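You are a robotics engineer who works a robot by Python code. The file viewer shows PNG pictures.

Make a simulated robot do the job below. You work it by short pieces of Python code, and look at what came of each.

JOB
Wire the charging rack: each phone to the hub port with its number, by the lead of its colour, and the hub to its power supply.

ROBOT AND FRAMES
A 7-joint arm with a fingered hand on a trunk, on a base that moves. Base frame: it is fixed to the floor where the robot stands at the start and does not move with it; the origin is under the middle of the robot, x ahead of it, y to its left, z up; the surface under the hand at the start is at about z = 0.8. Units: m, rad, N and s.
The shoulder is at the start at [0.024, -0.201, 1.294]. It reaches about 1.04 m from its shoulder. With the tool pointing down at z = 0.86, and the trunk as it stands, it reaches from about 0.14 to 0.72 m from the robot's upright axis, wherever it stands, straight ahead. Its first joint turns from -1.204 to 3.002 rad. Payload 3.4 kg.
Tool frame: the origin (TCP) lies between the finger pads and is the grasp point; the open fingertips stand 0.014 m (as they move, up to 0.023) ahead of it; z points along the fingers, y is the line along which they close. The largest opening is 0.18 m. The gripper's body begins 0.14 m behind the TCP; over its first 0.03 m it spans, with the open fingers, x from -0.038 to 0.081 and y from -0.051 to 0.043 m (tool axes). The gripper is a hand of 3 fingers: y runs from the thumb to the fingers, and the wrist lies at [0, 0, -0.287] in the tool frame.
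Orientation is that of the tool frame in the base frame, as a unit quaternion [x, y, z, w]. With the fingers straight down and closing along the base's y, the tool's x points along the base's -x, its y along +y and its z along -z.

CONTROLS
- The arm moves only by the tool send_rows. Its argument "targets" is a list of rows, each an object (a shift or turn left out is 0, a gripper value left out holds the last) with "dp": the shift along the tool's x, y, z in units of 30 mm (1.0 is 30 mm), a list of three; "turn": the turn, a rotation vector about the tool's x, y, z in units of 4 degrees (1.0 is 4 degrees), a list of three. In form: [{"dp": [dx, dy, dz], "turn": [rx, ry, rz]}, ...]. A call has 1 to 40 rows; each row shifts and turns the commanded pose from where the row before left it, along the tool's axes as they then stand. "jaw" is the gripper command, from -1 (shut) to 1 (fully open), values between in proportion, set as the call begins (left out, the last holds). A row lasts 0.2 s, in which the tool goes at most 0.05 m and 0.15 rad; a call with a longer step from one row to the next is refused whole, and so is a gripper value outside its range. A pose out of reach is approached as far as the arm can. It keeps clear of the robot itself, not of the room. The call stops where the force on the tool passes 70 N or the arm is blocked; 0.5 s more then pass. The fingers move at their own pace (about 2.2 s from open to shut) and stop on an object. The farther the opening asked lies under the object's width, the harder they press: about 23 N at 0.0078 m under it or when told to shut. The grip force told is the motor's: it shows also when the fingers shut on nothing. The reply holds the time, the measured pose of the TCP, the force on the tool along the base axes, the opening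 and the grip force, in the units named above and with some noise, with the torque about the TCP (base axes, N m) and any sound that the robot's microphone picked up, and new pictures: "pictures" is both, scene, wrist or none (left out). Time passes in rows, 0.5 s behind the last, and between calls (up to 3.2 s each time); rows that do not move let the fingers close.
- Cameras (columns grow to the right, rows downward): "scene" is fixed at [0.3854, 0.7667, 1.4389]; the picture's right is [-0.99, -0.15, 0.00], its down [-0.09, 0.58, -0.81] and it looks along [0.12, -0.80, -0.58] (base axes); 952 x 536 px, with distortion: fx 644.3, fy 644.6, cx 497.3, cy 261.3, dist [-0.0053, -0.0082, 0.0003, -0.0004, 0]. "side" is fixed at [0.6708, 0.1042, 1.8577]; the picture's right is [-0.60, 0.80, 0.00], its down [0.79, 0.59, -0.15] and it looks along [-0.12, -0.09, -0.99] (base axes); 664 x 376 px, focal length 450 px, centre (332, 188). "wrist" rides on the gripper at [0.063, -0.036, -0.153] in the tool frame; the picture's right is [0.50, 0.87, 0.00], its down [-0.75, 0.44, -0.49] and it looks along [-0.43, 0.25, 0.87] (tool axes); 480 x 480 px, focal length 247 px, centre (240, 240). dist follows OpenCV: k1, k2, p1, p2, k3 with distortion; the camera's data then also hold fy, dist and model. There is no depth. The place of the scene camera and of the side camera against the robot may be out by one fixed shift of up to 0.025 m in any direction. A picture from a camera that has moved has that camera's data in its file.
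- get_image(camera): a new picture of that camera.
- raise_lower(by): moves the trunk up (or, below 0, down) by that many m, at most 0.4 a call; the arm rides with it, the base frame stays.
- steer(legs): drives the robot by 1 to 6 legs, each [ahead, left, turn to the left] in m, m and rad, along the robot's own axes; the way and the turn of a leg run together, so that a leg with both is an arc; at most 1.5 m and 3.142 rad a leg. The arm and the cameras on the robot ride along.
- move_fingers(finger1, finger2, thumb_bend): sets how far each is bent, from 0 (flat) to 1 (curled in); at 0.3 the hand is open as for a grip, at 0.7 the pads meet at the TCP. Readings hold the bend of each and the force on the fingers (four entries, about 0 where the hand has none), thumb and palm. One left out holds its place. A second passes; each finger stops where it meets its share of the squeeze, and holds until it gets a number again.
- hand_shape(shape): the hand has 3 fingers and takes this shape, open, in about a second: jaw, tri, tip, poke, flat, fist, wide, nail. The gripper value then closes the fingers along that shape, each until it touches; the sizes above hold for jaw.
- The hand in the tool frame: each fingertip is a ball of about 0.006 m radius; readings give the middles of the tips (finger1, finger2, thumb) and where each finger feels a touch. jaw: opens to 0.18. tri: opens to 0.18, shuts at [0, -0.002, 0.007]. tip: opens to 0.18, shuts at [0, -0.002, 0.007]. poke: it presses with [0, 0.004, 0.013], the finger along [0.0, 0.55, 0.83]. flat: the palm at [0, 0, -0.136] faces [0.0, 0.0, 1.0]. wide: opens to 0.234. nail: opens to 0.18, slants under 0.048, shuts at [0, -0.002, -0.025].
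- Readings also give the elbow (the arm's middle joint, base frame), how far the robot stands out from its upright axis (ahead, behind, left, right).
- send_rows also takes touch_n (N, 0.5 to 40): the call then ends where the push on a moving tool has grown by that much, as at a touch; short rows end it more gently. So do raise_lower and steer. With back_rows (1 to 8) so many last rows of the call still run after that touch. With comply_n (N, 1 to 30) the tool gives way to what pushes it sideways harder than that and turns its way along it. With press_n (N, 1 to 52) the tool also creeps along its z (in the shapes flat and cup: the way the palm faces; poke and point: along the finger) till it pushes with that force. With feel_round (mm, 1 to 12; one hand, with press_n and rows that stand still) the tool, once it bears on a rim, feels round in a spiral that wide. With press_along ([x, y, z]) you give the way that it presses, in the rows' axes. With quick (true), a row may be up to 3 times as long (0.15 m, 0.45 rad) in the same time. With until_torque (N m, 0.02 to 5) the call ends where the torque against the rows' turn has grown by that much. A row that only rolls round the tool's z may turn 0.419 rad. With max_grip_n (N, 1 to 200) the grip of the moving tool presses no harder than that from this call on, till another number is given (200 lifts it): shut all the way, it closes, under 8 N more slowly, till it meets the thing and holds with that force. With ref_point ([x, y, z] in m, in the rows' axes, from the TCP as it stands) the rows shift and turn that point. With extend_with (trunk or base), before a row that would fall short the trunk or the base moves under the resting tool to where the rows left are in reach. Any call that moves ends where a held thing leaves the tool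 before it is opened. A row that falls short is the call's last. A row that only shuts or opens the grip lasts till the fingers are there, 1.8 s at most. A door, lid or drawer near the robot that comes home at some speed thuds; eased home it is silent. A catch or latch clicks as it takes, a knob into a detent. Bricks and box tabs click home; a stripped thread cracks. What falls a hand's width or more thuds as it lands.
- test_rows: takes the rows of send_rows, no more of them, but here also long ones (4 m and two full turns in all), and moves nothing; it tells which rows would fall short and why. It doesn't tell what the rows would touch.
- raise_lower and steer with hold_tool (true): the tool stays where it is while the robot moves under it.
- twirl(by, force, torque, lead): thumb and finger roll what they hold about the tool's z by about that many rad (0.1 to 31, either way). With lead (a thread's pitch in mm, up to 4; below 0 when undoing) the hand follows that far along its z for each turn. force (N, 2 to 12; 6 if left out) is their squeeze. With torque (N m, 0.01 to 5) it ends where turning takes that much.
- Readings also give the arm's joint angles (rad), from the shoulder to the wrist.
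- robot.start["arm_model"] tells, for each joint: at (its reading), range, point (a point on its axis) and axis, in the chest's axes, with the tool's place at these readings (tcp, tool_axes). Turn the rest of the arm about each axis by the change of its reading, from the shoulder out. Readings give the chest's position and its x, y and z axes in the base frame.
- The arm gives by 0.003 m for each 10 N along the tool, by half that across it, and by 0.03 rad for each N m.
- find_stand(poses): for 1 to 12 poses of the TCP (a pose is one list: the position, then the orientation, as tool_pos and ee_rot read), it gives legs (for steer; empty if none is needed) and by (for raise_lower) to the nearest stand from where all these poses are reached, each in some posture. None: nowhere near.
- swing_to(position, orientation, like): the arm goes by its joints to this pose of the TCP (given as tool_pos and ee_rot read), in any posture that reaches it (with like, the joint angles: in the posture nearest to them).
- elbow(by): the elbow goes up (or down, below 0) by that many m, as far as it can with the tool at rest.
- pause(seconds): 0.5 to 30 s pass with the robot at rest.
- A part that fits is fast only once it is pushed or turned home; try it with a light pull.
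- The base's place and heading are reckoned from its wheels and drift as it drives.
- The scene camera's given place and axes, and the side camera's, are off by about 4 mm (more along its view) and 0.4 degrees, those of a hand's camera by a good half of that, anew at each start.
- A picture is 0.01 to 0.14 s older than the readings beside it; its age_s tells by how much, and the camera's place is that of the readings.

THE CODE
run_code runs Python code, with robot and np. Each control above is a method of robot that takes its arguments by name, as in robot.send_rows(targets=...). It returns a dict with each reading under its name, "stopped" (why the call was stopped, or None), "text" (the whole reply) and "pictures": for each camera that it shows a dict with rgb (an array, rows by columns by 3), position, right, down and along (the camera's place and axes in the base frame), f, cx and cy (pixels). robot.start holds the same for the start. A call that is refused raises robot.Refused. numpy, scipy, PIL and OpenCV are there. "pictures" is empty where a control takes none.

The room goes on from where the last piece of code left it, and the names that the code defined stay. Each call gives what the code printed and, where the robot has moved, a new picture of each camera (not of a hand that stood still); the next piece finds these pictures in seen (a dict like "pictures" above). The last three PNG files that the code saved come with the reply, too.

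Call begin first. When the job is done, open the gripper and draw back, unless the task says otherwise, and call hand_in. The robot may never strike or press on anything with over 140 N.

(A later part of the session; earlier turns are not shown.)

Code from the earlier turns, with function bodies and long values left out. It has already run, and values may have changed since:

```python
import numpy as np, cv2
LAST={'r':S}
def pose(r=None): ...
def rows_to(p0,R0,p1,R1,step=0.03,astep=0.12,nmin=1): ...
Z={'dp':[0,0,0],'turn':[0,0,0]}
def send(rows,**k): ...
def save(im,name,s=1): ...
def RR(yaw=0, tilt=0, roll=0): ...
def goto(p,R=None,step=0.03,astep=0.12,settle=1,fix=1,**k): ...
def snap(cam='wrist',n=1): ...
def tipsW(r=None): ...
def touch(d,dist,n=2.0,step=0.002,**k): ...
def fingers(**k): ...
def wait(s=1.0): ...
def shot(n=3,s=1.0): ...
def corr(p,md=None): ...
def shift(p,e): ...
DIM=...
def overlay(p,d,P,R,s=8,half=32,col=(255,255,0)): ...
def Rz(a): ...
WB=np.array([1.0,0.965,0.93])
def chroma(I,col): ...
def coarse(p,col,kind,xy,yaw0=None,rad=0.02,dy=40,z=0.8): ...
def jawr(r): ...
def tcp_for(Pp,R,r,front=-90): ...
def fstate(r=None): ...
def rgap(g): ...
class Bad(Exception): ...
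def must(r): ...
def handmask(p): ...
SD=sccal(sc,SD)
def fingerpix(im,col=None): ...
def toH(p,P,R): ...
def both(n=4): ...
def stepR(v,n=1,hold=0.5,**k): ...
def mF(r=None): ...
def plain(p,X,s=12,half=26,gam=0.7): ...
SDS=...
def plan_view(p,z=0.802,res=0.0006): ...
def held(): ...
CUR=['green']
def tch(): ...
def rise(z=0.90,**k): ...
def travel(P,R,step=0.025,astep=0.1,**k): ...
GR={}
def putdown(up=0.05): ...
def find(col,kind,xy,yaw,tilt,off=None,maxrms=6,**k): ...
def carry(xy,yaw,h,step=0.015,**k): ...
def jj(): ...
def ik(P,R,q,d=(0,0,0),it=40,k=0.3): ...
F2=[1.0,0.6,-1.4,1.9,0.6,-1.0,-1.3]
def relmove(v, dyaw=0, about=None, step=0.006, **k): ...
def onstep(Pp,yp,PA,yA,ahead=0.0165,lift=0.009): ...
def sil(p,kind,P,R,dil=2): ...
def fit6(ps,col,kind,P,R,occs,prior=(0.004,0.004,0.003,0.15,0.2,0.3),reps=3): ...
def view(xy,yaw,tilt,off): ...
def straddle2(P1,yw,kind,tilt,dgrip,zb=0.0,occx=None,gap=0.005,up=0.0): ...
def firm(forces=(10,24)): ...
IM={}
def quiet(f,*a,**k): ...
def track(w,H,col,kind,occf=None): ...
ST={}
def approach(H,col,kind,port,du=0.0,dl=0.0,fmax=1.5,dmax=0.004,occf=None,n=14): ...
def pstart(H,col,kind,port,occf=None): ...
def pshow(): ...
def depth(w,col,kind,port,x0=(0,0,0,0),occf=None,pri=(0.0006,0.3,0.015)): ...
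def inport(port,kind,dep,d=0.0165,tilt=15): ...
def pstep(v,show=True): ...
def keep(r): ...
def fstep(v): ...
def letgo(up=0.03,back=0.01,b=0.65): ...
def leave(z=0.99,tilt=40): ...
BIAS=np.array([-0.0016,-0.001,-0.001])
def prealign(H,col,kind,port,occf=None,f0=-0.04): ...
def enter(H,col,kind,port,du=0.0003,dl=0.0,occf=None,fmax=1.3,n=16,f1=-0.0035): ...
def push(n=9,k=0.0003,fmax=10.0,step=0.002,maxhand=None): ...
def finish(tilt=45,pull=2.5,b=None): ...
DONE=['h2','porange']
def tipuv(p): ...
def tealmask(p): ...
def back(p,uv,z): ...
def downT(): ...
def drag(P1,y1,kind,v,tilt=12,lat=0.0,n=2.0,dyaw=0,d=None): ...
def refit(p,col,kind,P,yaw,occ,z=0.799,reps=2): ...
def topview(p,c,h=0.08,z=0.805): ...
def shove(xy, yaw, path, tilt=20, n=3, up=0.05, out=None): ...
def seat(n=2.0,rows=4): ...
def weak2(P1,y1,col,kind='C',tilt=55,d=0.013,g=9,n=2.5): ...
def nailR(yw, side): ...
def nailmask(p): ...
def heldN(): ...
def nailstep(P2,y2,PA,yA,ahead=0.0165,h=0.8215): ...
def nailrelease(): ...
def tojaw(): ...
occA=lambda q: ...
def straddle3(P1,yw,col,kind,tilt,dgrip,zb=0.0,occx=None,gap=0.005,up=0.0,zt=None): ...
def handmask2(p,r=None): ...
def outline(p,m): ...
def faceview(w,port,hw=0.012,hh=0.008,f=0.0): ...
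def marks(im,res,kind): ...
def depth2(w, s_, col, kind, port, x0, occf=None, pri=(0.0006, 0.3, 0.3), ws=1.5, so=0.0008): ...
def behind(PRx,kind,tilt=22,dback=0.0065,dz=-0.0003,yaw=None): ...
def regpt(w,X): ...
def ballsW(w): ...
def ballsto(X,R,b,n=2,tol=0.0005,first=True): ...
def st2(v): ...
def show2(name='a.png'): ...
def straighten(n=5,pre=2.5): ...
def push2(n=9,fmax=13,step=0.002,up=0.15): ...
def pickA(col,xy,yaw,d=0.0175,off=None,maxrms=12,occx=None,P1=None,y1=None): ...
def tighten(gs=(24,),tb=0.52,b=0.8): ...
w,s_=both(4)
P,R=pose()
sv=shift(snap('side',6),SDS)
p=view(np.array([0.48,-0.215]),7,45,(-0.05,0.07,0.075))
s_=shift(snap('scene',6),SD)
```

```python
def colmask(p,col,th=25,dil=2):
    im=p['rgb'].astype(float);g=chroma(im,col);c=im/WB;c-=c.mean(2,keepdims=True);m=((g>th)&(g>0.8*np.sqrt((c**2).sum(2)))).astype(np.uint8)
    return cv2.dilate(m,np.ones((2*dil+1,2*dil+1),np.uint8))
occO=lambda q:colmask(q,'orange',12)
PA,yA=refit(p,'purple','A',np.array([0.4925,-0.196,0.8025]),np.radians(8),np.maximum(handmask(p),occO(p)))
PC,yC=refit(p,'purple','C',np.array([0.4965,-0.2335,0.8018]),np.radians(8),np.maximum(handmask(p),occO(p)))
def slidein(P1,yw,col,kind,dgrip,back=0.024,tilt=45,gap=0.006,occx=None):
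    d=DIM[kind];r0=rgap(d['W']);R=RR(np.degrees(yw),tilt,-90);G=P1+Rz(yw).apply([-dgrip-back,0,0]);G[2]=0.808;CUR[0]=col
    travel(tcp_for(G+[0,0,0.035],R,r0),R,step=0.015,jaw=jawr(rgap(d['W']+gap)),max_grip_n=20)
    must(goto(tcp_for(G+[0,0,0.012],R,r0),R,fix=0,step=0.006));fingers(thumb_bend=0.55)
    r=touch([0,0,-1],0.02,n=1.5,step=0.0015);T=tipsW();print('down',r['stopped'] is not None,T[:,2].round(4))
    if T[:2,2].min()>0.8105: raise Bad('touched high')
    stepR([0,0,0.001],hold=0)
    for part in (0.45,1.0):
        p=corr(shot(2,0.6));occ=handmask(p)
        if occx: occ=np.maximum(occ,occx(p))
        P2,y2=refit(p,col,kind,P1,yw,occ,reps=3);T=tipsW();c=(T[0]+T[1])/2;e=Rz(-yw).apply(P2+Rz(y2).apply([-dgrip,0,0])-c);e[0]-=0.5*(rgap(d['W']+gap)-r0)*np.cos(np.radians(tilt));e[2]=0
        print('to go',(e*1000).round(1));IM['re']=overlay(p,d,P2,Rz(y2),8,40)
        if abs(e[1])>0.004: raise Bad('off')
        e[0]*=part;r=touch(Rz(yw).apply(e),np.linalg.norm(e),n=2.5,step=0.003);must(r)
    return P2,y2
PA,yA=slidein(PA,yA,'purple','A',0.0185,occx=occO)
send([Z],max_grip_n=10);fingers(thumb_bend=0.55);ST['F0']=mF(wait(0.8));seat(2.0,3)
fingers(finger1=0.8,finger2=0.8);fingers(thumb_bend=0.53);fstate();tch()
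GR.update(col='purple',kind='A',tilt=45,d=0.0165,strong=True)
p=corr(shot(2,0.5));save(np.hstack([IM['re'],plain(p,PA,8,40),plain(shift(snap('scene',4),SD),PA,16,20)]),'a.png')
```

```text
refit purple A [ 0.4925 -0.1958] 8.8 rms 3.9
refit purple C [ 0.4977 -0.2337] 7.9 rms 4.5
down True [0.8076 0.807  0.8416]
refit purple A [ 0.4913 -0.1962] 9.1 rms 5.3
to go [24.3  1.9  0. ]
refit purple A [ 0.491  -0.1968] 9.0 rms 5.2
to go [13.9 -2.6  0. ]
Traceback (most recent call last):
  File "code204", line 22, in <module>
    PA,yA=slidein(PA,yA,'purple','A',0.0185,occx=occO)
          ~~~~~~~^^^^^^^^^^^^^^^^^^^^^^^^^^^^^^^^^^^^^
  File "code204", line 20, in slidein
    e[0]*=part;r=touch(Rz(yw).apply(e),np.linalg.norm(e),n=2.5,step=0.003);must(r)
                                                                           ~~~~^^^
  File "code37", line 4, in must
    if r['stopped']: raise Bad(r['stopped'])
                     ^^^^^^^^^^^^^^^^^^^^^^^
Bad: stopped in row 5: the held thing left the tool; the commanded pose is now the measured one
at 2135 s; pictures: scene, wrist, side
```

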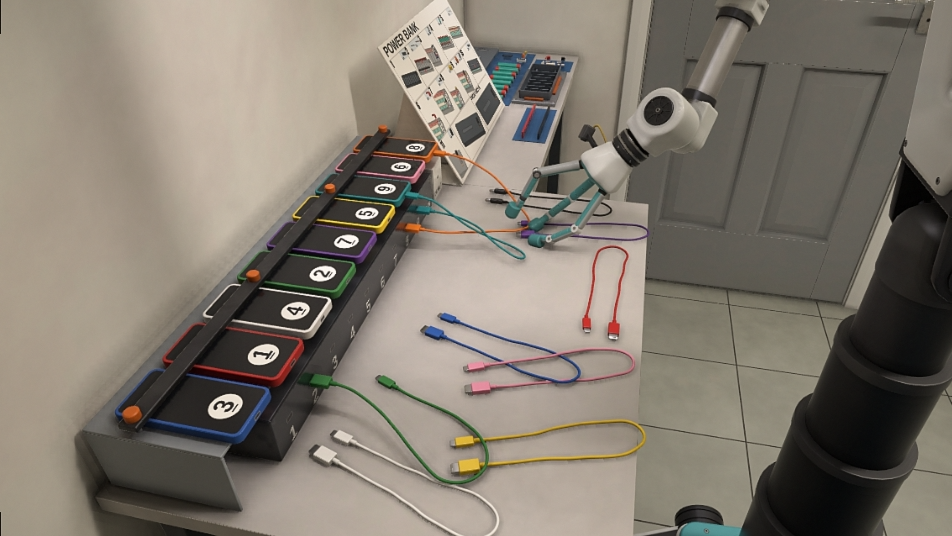

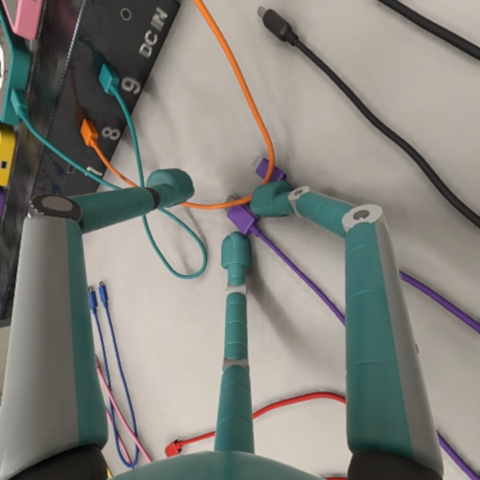

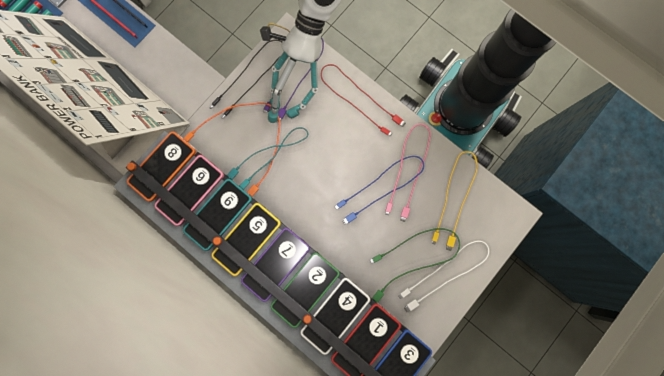

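```python
wait(0.5);fstate();print(tipsW(),LAST['r'].get('touch'))
p=corr(shot(2,0.5));PA2,yA2=refit(p,'purple','A',PA,yA,np.maximum(fingerpix(p['rgb']),occO(p)));T=tipsW();print(Rz(-yA2).apply((T[0]+T[1])/2-PA2)*1000)
save(np.hstack([overlay(p,DIM['A'],PA2,Rz(yA2),8,40),plain(shift(snap('scene',4),SD),PA,16,20)]),'a.png')
```

```text
tips [[16.0, 8.9, 6.6], [-16.3, 9.5, 6.6], [-0.3, -39.4, 6.9]] f 0.1 0.0 0.0 g 0.1 w 0.0363 F [-0.22, 0.3, 0.0] z 0.819
[[ 0.4735 -0.2186  0.8081]
 [ 0.4683 -0.1867  0.8076]
 [ 0.505  -0.1974  0.8421]] None
refit purple A [ 0.4903 -0.1965] 8.3 rms 5.3
[-20.1406  -3.3553   5.3213]
at 2136 s; pictures: scene, wrist, side, a.png
```

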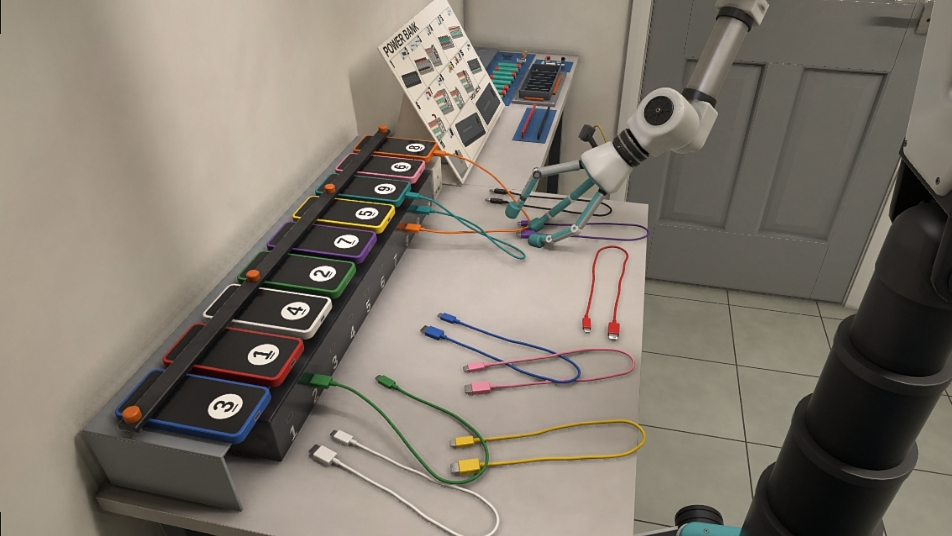

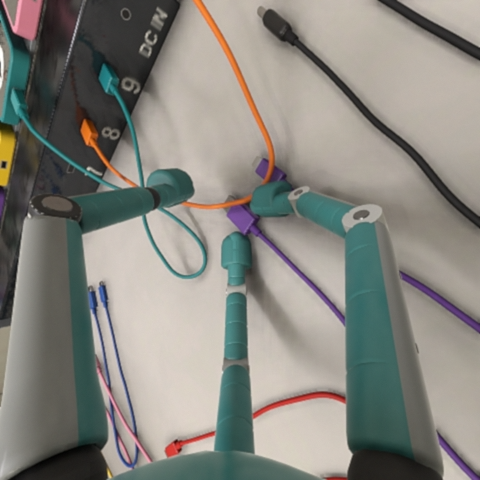

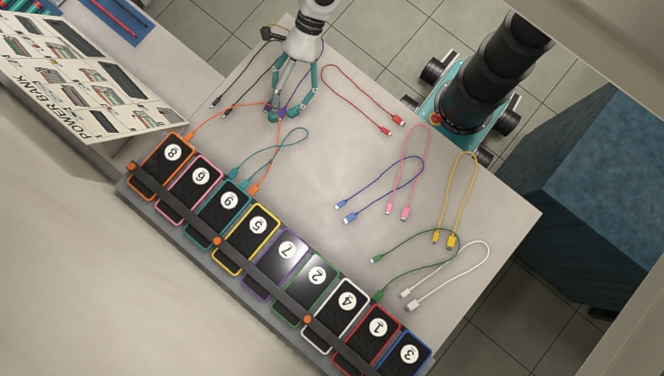

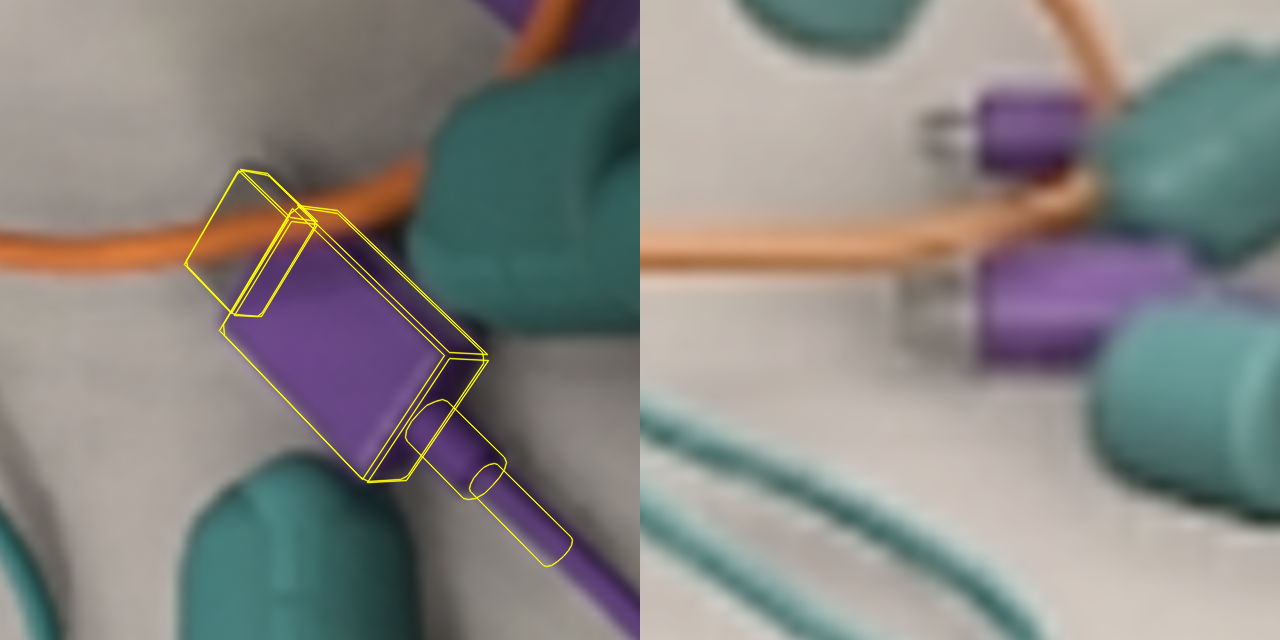

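```python
relmove(Rz(yA).apply([0.0015,0.0022,0.001]),step=0.002)
send([Z],max_grip_n=10);fingers(thumb_bend=0.55);ST['F0']=mF(wait(0.8));seat(2.0,3)
fingers(finger1=0.8,finger2=0.8);fingers(thumb_bend=0.53);fstate();tch();held()
GR.update(col='purple',kind='A',tilt=45,d=0.0165,strong=True)
relmove(Rz(yA).apply([-0.03,0.003,0.0005]),step=0.004);held();tighten();tch()
p=corr(shot(2,0.5));save(np.hstack([plain(p,tipsW()[:2].mean(0),8,40),plain(shift(snap('scene',4),SD),PA,12,26)[:624,:624].repeat(1,0) if False else plain(shift(snap('scene',4),SD),PA,16,20)]),'a.png')
```

```text
seat F [-0.9  0.2  2.4] tip z [0.8085 0.8074] [1.4, 0.8]
tips [[13.0, 6.5, 6.2], [-13.2, 5.8, 6.4], [-0.2, -45.6, 6.4]] f 2.6 2.6 0.0 g 2.6 w 0.0374 F [-0.34, -0.04, -0.01] z 0.8175
   touch [[7.9, 6.2, 5.7], [-8.1, 6.1, 5.9]] below centre [-0.6 -0.2] tip z [0.8085 0.8088]
tips [[12.6, 1.9, 5.6], [-11.7, 1.3, 5.5], [0.6, -50.5, 6.9]] f 8.5 8.5 0.1 g 8.3 w 0.0394 F [-0.03, 0.03, 0.24] z 0.8186
   touch [[8.6, 2.4, 5.0], [-8.0, 0.8, 4.5]] below centre [-0. -1.] tip z [0.8133 0.8138]
at 2150 s; pictures: scene, wrist, side, a.png
```

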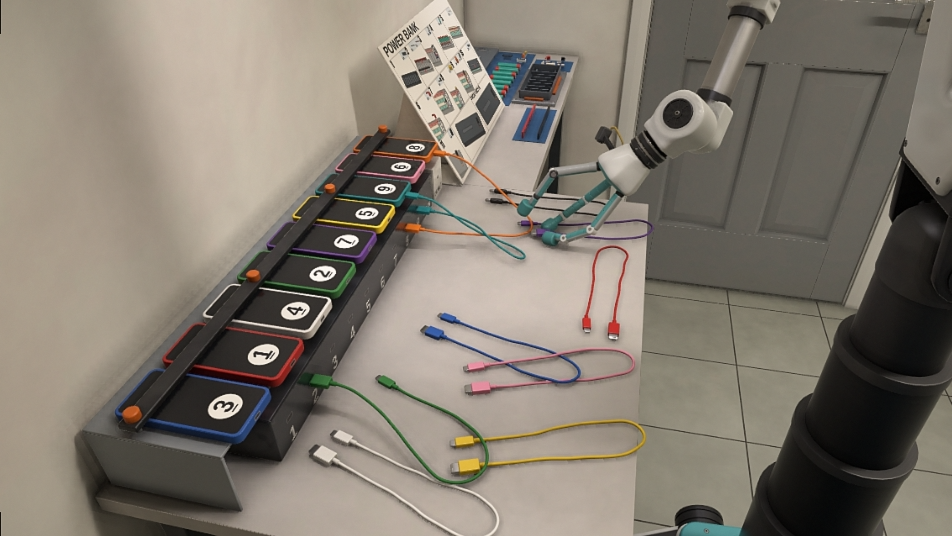

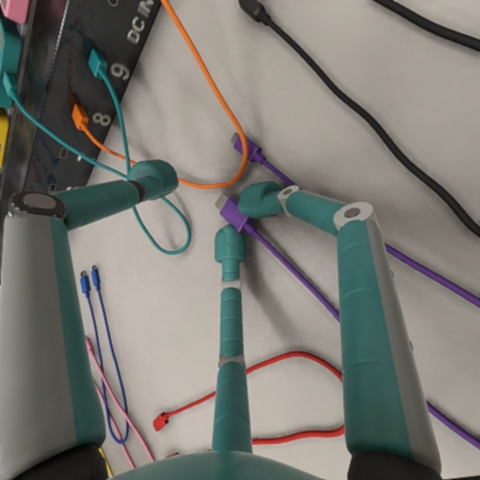

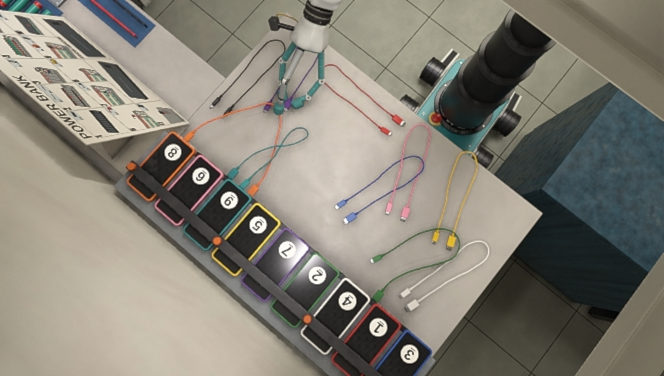

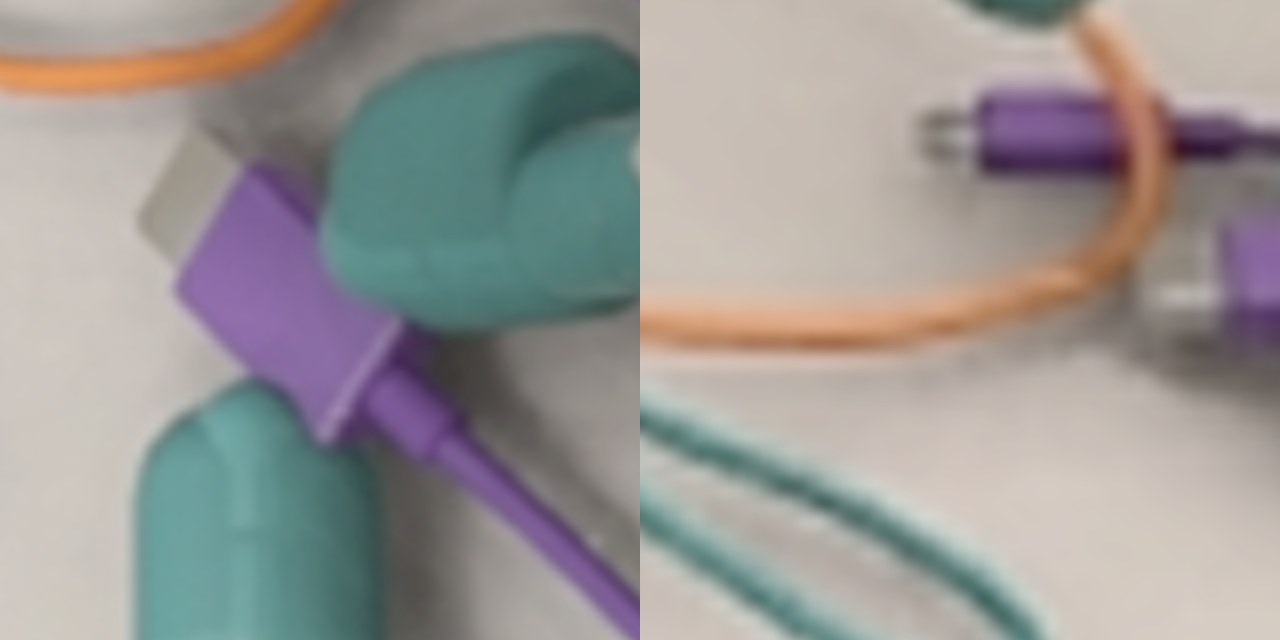

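```python
carry((0.44,-0.185),15,0.03);carry((0.435,-0.12),35,0.035);carry((0.47,-0.06),38,0.03);carry((0.53,-0.02),35,0.015)
putdown();jj()
rise(0.93);travel([0.47,-0.25,1.02],RR(8,40,-90),step=0.02)
sv=shift(snap('side',6),SDS);save(plan_view(sv),'plan.png')
```

```text
at [ 0.44  -0.185] 15 0.03 F [0.8, -0.1, 0.0] ff [8.5, 8.5]
at [ 0.435 -0.12 ] 35 0.035 F [0.5, 0.0, -0.5] ff [8.6, 8.5]
at [ 0.47 -0.06] 38 0.03 F [-0.1, 0.7, 0.2] ff [8.5, 8.5]
at [ 0.53 -0.02] 35 0.015 F [0.1, 0.3, -0.9] ff [8.5, 8.5]
down True [0.8077 0.8082]
tips [[18.3, 10.4, 7.2], [-17.6, 10.4, 6.5], [-0.1, -19.1, 6.8]] f 1.4 1.5 0.0 g 0.1 w 0.0289 F [0.32, -0.13, 1.44] z 0.8189
q [1.19, 1.15, -2.2, 2.0, -0.41, -0.42, -1.46] elbow [0.21, -0.38, 1.29]
at 2169 s; pictures: scene, wrist, side, plan.png
```

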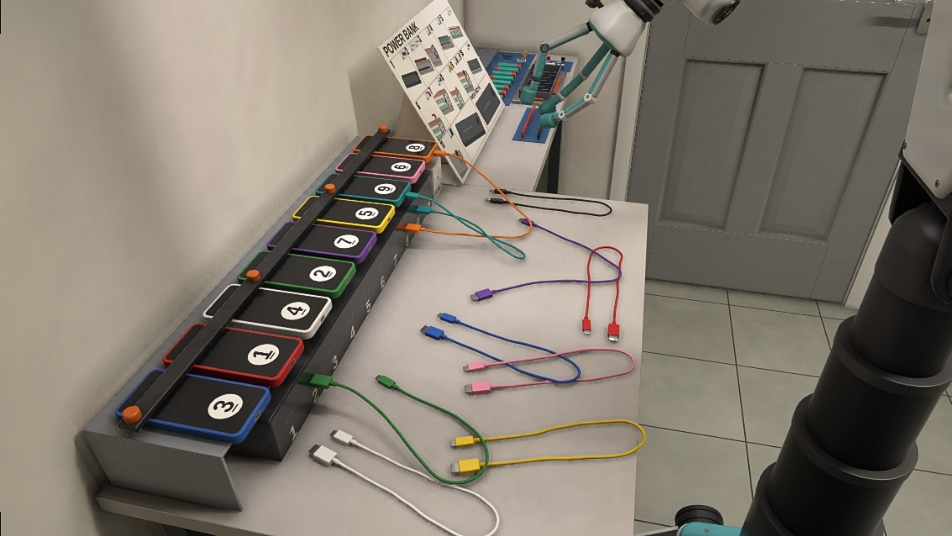

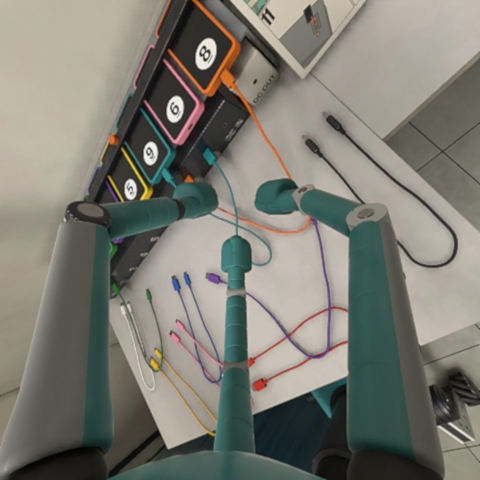

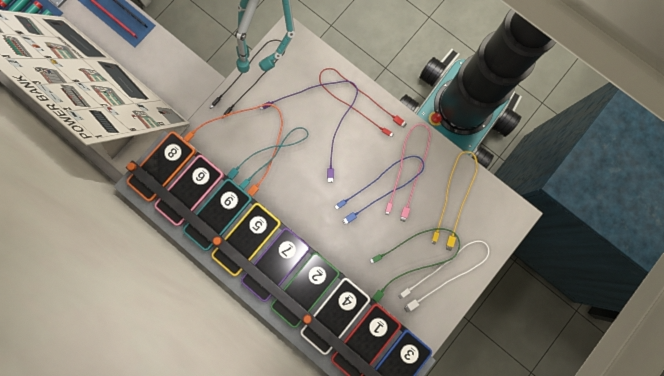

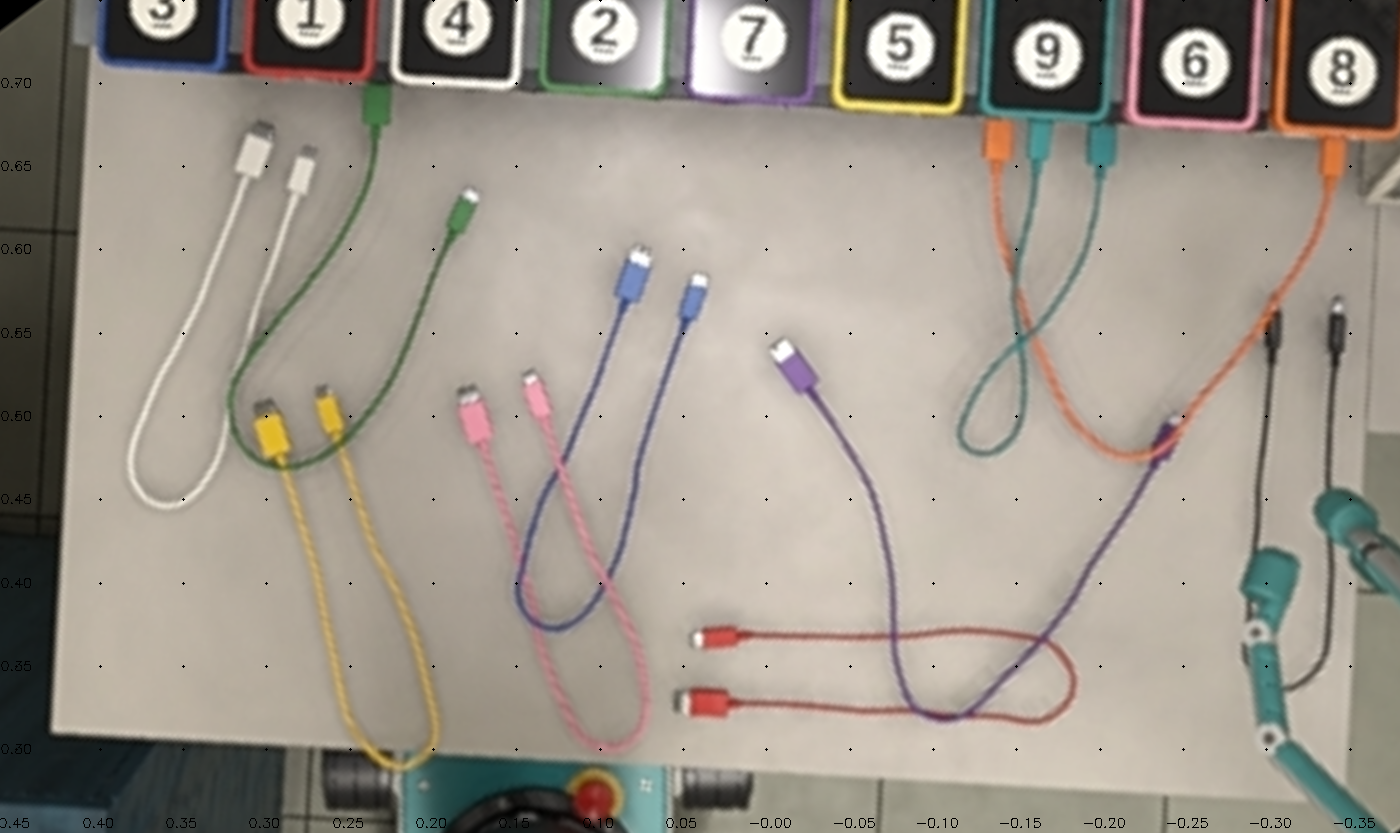

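```python
travel([0.44,-0.18,0.95],RR(-28,45,-90),step=0.02)
p=view(np.array([0.485,-0.238]),-28,45,(-0.05,0.055,0.065));jj()
P_,y_=coarse(p,'purple','C',(0.485,-0.238),-30,rad=0.006,dy=12)
PC,yC=refit(p,'purple','C',P_,y_,np.maximum(handmask(p),occO(p)),reps=3)
save(np.hstack([topview(p,(0.48,-0.235),0.08),overlay(p,DIM['C'],PC,Rz(yC),10,32)]),'a.png')
```

```text
q [1.02, 1.08, -2.18, 2.22, -0.14, -1.46, -0.86] elbow [0.21, -0.37, 1.25]
refit purple C [ 0.4955 -0.2441] -26.9 rms 4.6
at 2175 s; pictures: scene, wrist, side, a.png
```

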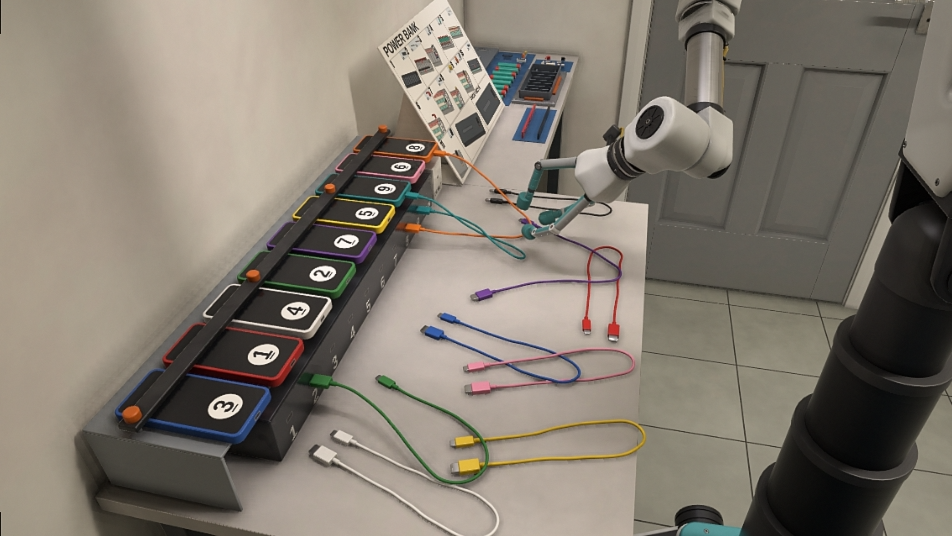

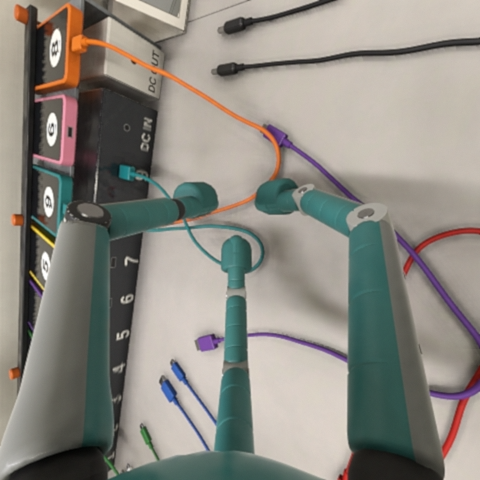

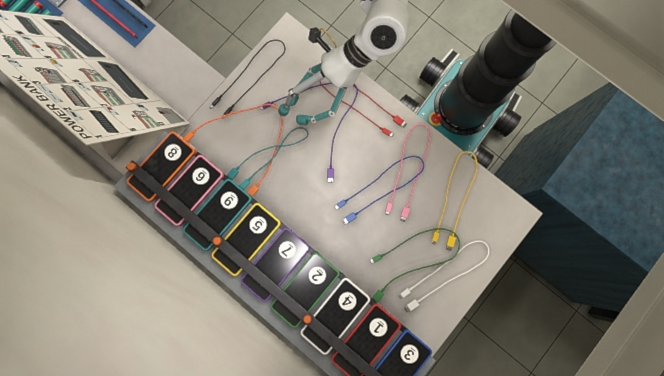

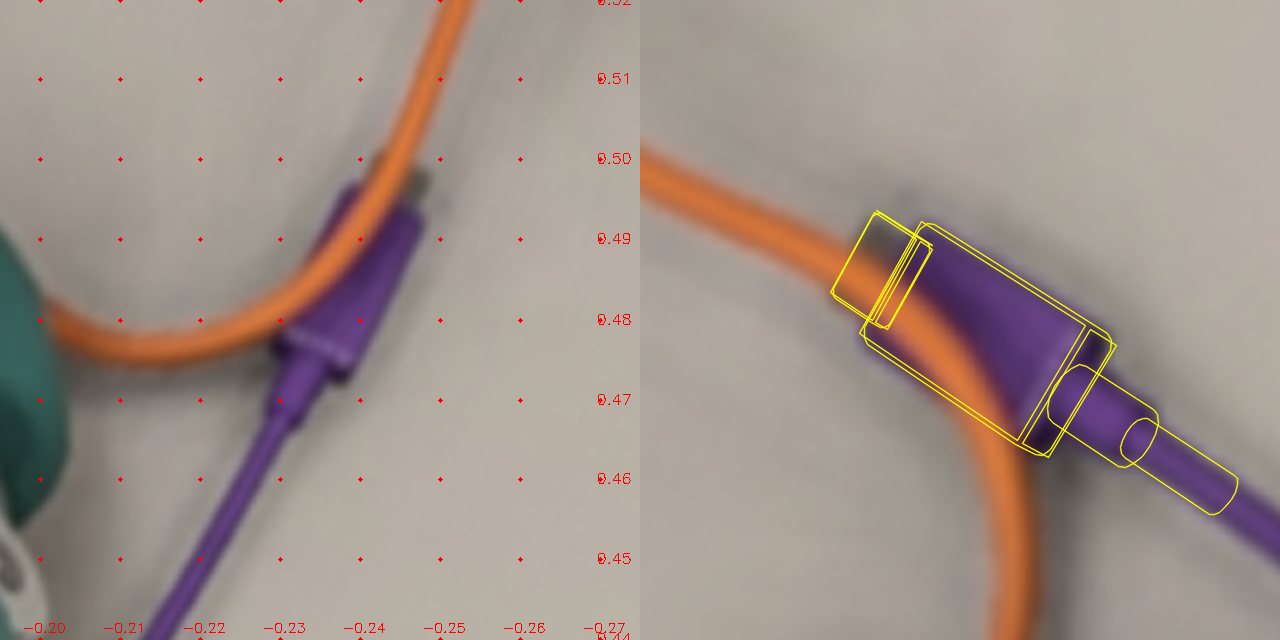

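```python
def slidein(P1,yw,col,kind,dgrip,back=0.024,tilt=45,gap=0.006,occx=None):
    d=DIM[kind];r0=rgap(d['W']);R=RR(np.degrees(yw),tilt,-90);G=P1+Rz(yw).apply([-dgrip-back,0,0]);G[2]=0.808;CUR[0]=col
    travel(tcp_for(G+[0,0,0.035],R,r0),R,step=0.015,jaw=jawr(rgap(d['W']+gap)),max_grip_n=20)
    must(goto(tcp_for(G+[0,0,0.012],R,r0),R,fix=0,step=0.006));fingers(thumb_bend=0.55)
    r=touch([0,0,-1],0.02,n=1.5,step=0.0015);T=tipsW();print('down',r['stopped'] is not None,T[:,2].round(4))
    if T[:2,2].min()>0.8105: raise Bad('touched high')
    stepR([0,0,0.0015],hold=0);P2,y2=P1,yw
    for part in (0.4,0.6,1.0):
        p=corr(shot(2,0.6));occ=handmask(p)
        if occx: occ=np.maximum(occ,occx(p))
        P2,y2=refit(p,col,kind,P2,y2,occ,reps=3);T=tipsW();c=(T[0]+T[1])/2+R.apply([BIAS[0]*0.6,0,0]);e=Rz(-yw).apply(P2+Rz(y2).apply([-dgrip,0,0])-c);e[0]-=0.5*(rgap(d['W']+gap)-r0)*np.cos(np.radians(tilt));e[2]=0
        print('to go',(e*1000).round(1));IM['re']=overlay(p,d,P2,Rz(y2),8,40)
        if abs(e[1])>0.005 or e[0]>back+0.006: raise Bad('off')
        e[0]*=part;e[1]*=0.6;r=touch(Rz(yw).apply(e),np.linalg.norm(e),n=2.5,step=0.003)
        if r['stopped'] and 'held thing' not in r['stopped']: raise Bad(r['stopped'])
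    return P2,y2
PC,yC=slidein(PC,yC,'purple','C',0.0165,back=0.028,tilt=48,occx=occO)
send([Z],max_grip_n=8);ST['F0']=mF(wait(0.8));seat(1.5,3)
fingers(finger1=0.78,finger2=0.78);fingers(thumb_bend=0.53);fstate()
p=corr(shot(2,0.5));ims=[IM['re'],plain(p,PC,8,40)]
P,R=pose();send(rows_to(P,R,P+Rz(yC).apply([-0.05,0.0,0]),R,0.005)+[Z]);fstate()
p=corr(shot(2,0.5));ims.append(plain(p,tipsW()[:2].mean(0),8,40));save(np.hstack(ims),'a.png')
```

```text
down True [0.8074 0.8068 0.8425]
refit purple C [ 0.4954 -0.2446] -25.9 rms 4.4
to go [30.  -0.8  0. ]
refit purple C [ 0.4953 -0.2441] -25.6 rms 4.1
to go [17.7 -1.1  0. ]
refit purple C [ 0.4957 -0.2424] -26.4 rms 5.4
to go [7.8 2.3 0. ]
seat F [-0.2  0.4  1.1] tip z [0.8079 0.8087] [0.1, 0.1]
tips [[9.0, 4.1, 4.9], [-8.2, 2.5, 4.3], [0.3, -44.8, 6.9]] f 3.8 4.1 0.0 g 4.4 w 0.0349 F [-0.1, -0.03, -0.08] z 0.8173
tips [[9.3, 3.3, 4.9], [-8.2, 2.5, 4.3], [0.3, -44.8, 6.9]] f 4.0 4.9 0.0 g 4.6 w 0.0337 F [0.9, 0.5, 1.4] z 0.8168
at 2195 s; pictures: scene, wrist, side, a.png
```

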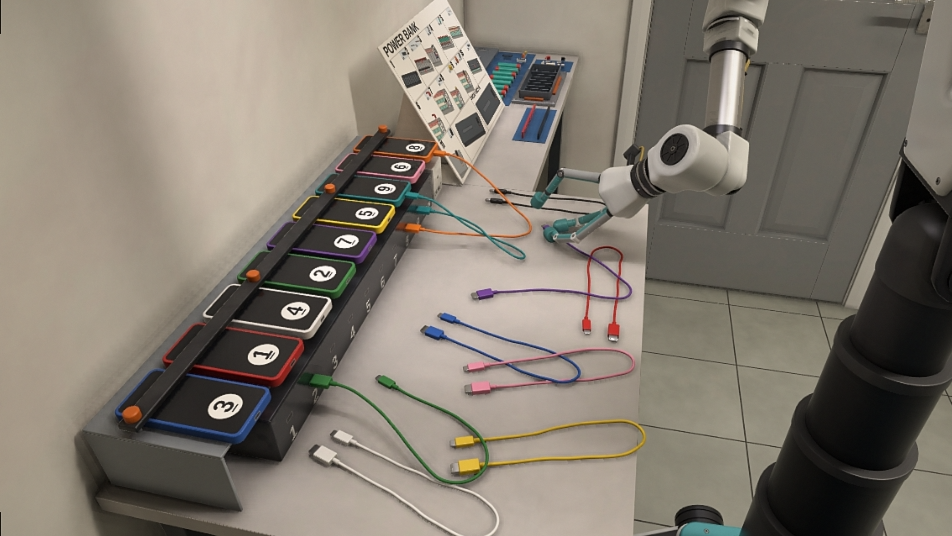

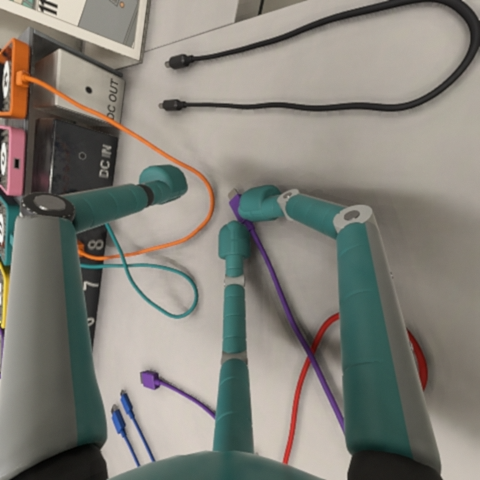

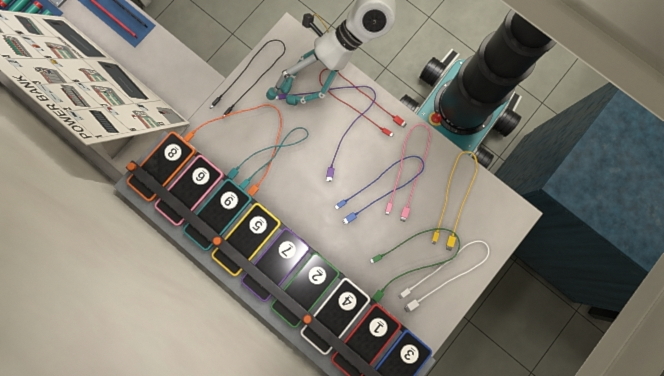

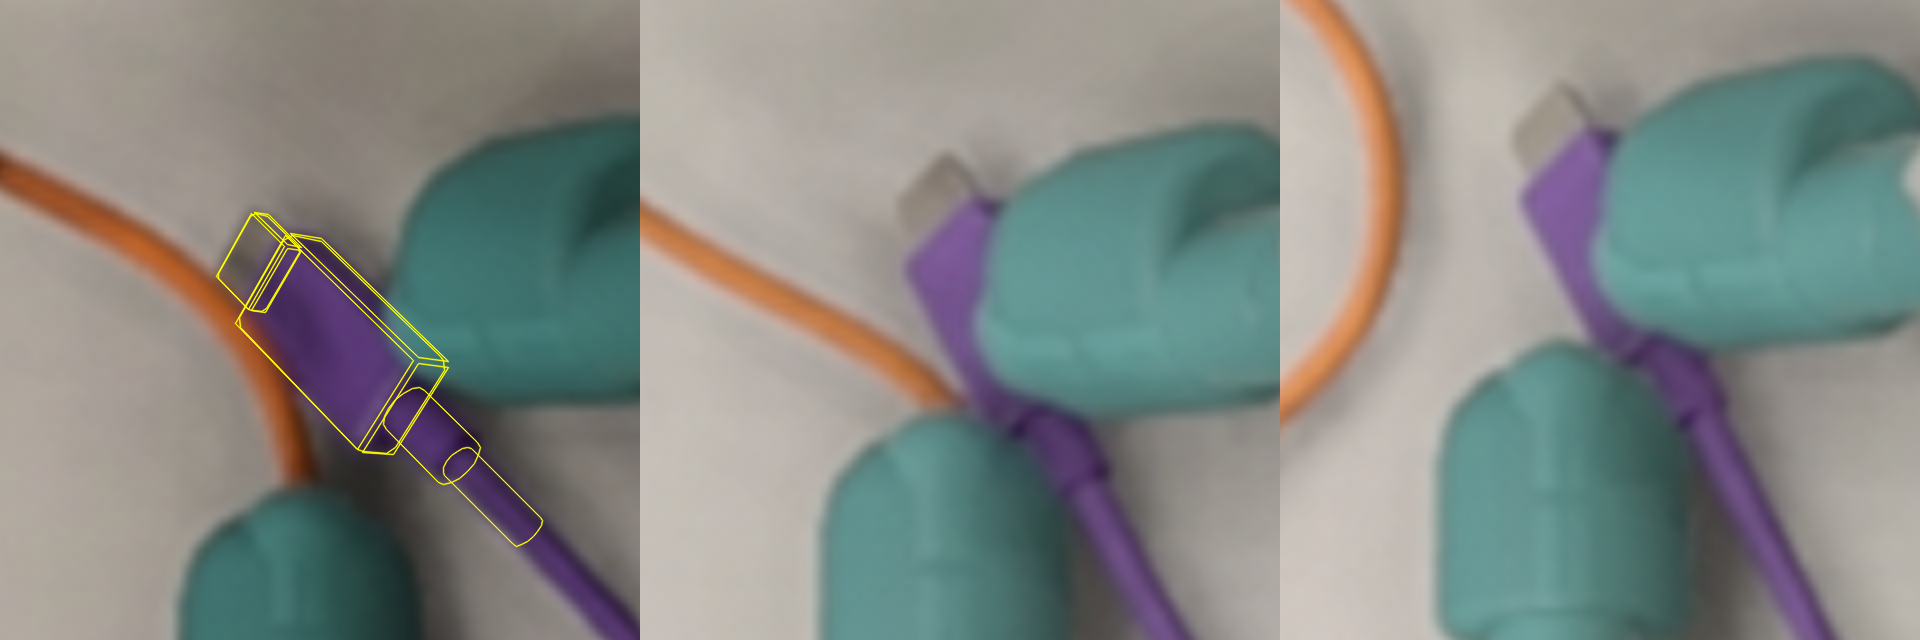

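```python
P,R=pose();send(rows_to(P,R,P+Rz(yC).apply([-0.006,0.0,0.002]),R,0.005)+[Z])
fingers(finger1=0.66,finger2=0.66);fingers(finger1=0.65,finger2=0.65)
P,R=pose();goto(P+[0,0,0.012],R,fix=0,step=0.004);P,R=pose();goto(P+[0,0,0.03],R,fix=0,step=0.01,jaw=jawr(0.021),max_grip_n=20)
PC,yC=find('purple','C',(0.436,-0.216),-38,45,maxrms=8);jj()
rise(0.92);travel([0.47,-0.06,0.93],RR(20,45,-90),step=0.02)
PA,yA=find('purple','A',(0.528,-0.019),37,45,maxrms=8);jj()
for side in (1,-1):
    for P_,y_ in ((PC,yC),(PA,yA)):
        R,b=nailR(y_,side);q,e,m,el=ik(np.r_[P_[:2],0.785],R,F2);print(side,np.round(q,2),round(e,4),round(m,2))
```

```text
located purple C [ 0.4451 -0.2263  0.8018] -47.9 rms 3.1 hidden corners 0
q [0.85, 0.98, -2.02, 2.24, -0.07, -1.7, -0.78] elbow [0.22, -0.35, 1.21]
located purple A [ 0.5359 -0.014   0.8025] 25.9 rms 3.8 hidden corners 0
q [1.03, 1.19, -2.12, 2.09, -0.52, -0.49, -1.49] elbow [0.18, -0.39, 1.27]
1 [ 0.64  1.18 -1.29  1.91  1.03 -1.15 -0.98] 0.0 0.61
1 [ 1.01  0.71 -1.63  1.74  1.06 -1.24 -1.95] 0.0 0.76
-1 [ 0.43  1.13 -1.01  1.9   0.98 -1.24  0.01] 0.0 0.61
-1 [ 0.9   0.7  -1.48  1.73  1.   -1.32 -0.95] 0.0 0.68
at 2210 s; pictures: scene, wrist, side, loc.png
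```

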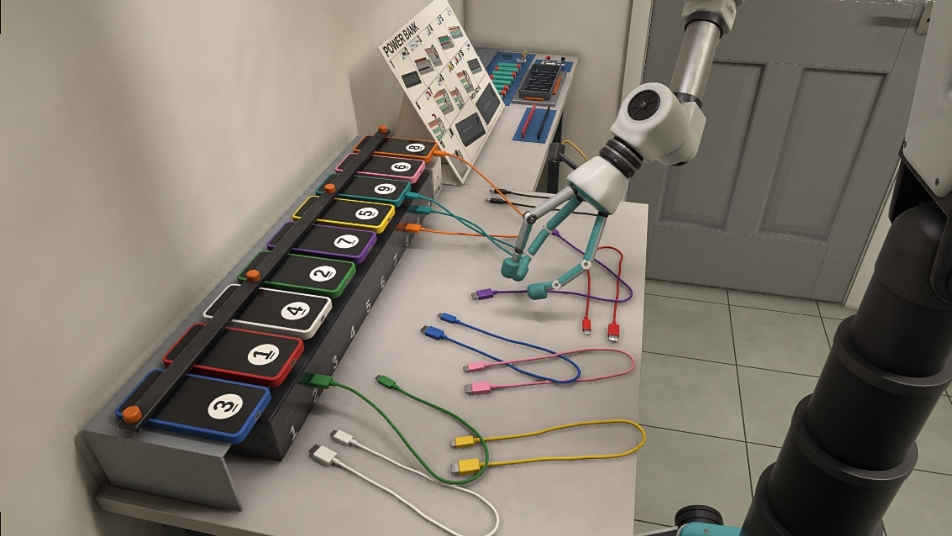

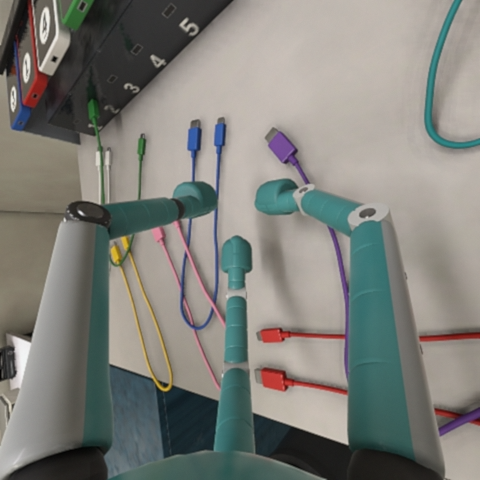

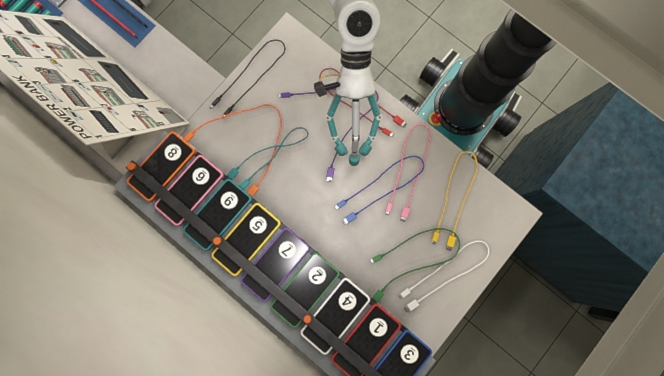

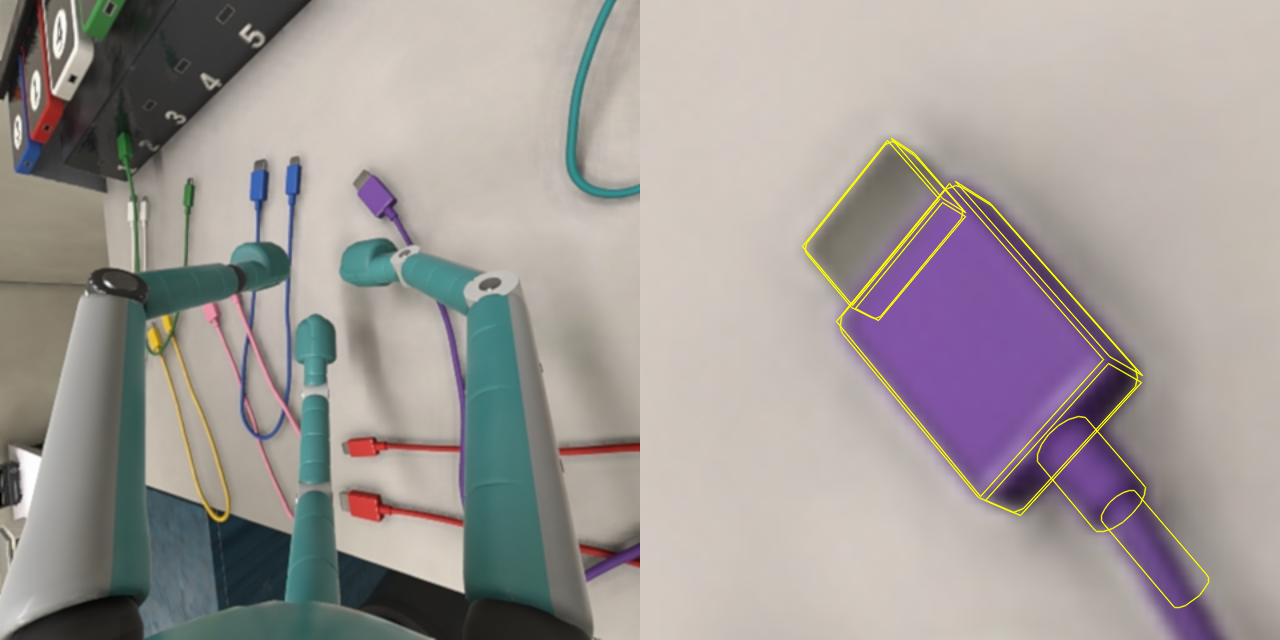

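```python
def tonail(P1,yw,side,z=0.93):
    rise(z-0.02);R,b=nailR(yw,side);travel(np.r_[P1[:2]+[-0.02,0],z],R,step=0.02,astep=0.12)
    send([Z],max_grip_n=20);keep(robot.hand_shape(shape='nail'));send([Z]*6,jaw=-0.76);jj()
def nailpick(P1,yw,col,side,kind='C',occx=None,lift=0.009):
    R,b=nailR(yw,side);d=DIM[kind];G=P1+Rz(yw).apply([-d['L']/2,0,0]);G[2]=0.81;CUR[0]=col
    send([Z]*3,jaw=-0.76,max_grip_n=5)
    travel(G+[0,0,0.035]-R.apply(b),R,step=0.012);travel(G+[0,0,0.011]-R.apply(b),R,step=0.006,touch_n=2)
    p=corr(shot(2,0.6));occ=nailmask(p)
    if occx: occ=np.maximum(occ,occx(p))
    P2,y2=refit(p,col,kind,P1,yw,occ,reps=3);Pt,Rt=pose();e=P2+Rz(y2).apply([-d['L']/2,0,0])-(Pt+Rt.apply(b+BIAS*[1,1,0]*0.6));e[2]=0;print('recheck',(Rz(-yw).apply(e)*1000).round(1));IM['re']=overlay(p,d,P2,Rz(y2),8,40)
    if np.abs(e).max()<0.0045: relmove(e*0.8)
    r=touch([0,0,-1],0.022,n=1.5,step=0.0015);print('down',r['stopped'] is not None,tipsW()[:,2].round(4))
    if tipsW()[:,2].min()>0.809: raise Bad('touched high')
    send([Z]*3,press_n=3);send([Z]*6,jaw=-1,max_grip_n=5,press_n=3);wait(0.5);fstate()
    relmove(np.array([0,0,lift]),step=0.008);wait(0.5);fstate();print(LAST['r'].get('touch'));heldN()
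    p=corr(shot(3,0.5));zc=tipsW()[:,2].mean()-0.0037
    P3,R3=fit6([p],col,kind,np.r_[P2[:2],zc],Rz(y2),[nailmask(p)],prior=(0.003,0.003,0.0005,0.05,0.05,0.3))
    save(np.hstack([IM['re'],overlay(p,d,P3,R3,8,40),plain(shift(snap('scene',4),SD),P3,16,20)]),'a.png')
    return toH(p,P3,R3)
tonail(PC,yC,-1)
HN=nailpick(PC,yC,'purple',-1)
```

```text
q [1.18, 1.41, -1.61, 2.23, 1.24, -1.28, 0.13] elbow [0.13, -0.42, 1.33]
refit purple C [ 0.4456 -0.2263] -47.9 rms 4.8
recheck [1.3 2.7 0. ]
down True [0.8068 0.8073 0.8071]
tips [[11.2, 6.9, -25.7], [-9.9, 8.0, -25.4], [-0.4, -13.6, -26.1]] f 3.3 2.4 7.7 g 4.7 w 0.0166 F [0.19, -0.12, 3.15] z 0.7806
tips [[11.6, 6.1, -24.8], [-11.8, 5.9, -25.0], [-0.3, -11.7, -26.4]] f 1.8 1.8 2.9 g 2.9 w 0.0146 F [-0.29, -0.24, 0.01] z 0.7893
[[0.0082, 0.0019, -0.0193], [-0.0109, 0.0013, -0.019], [-0.0009, -0.0076, -0.0241]]
pose [ 0.4482 -0.227   0.8115] yaw,pitch(down),roll [-56.3  -0.4  -0.1] rms 4.5
at 2236 s; pictures: scene, wrist, side, a.png
```

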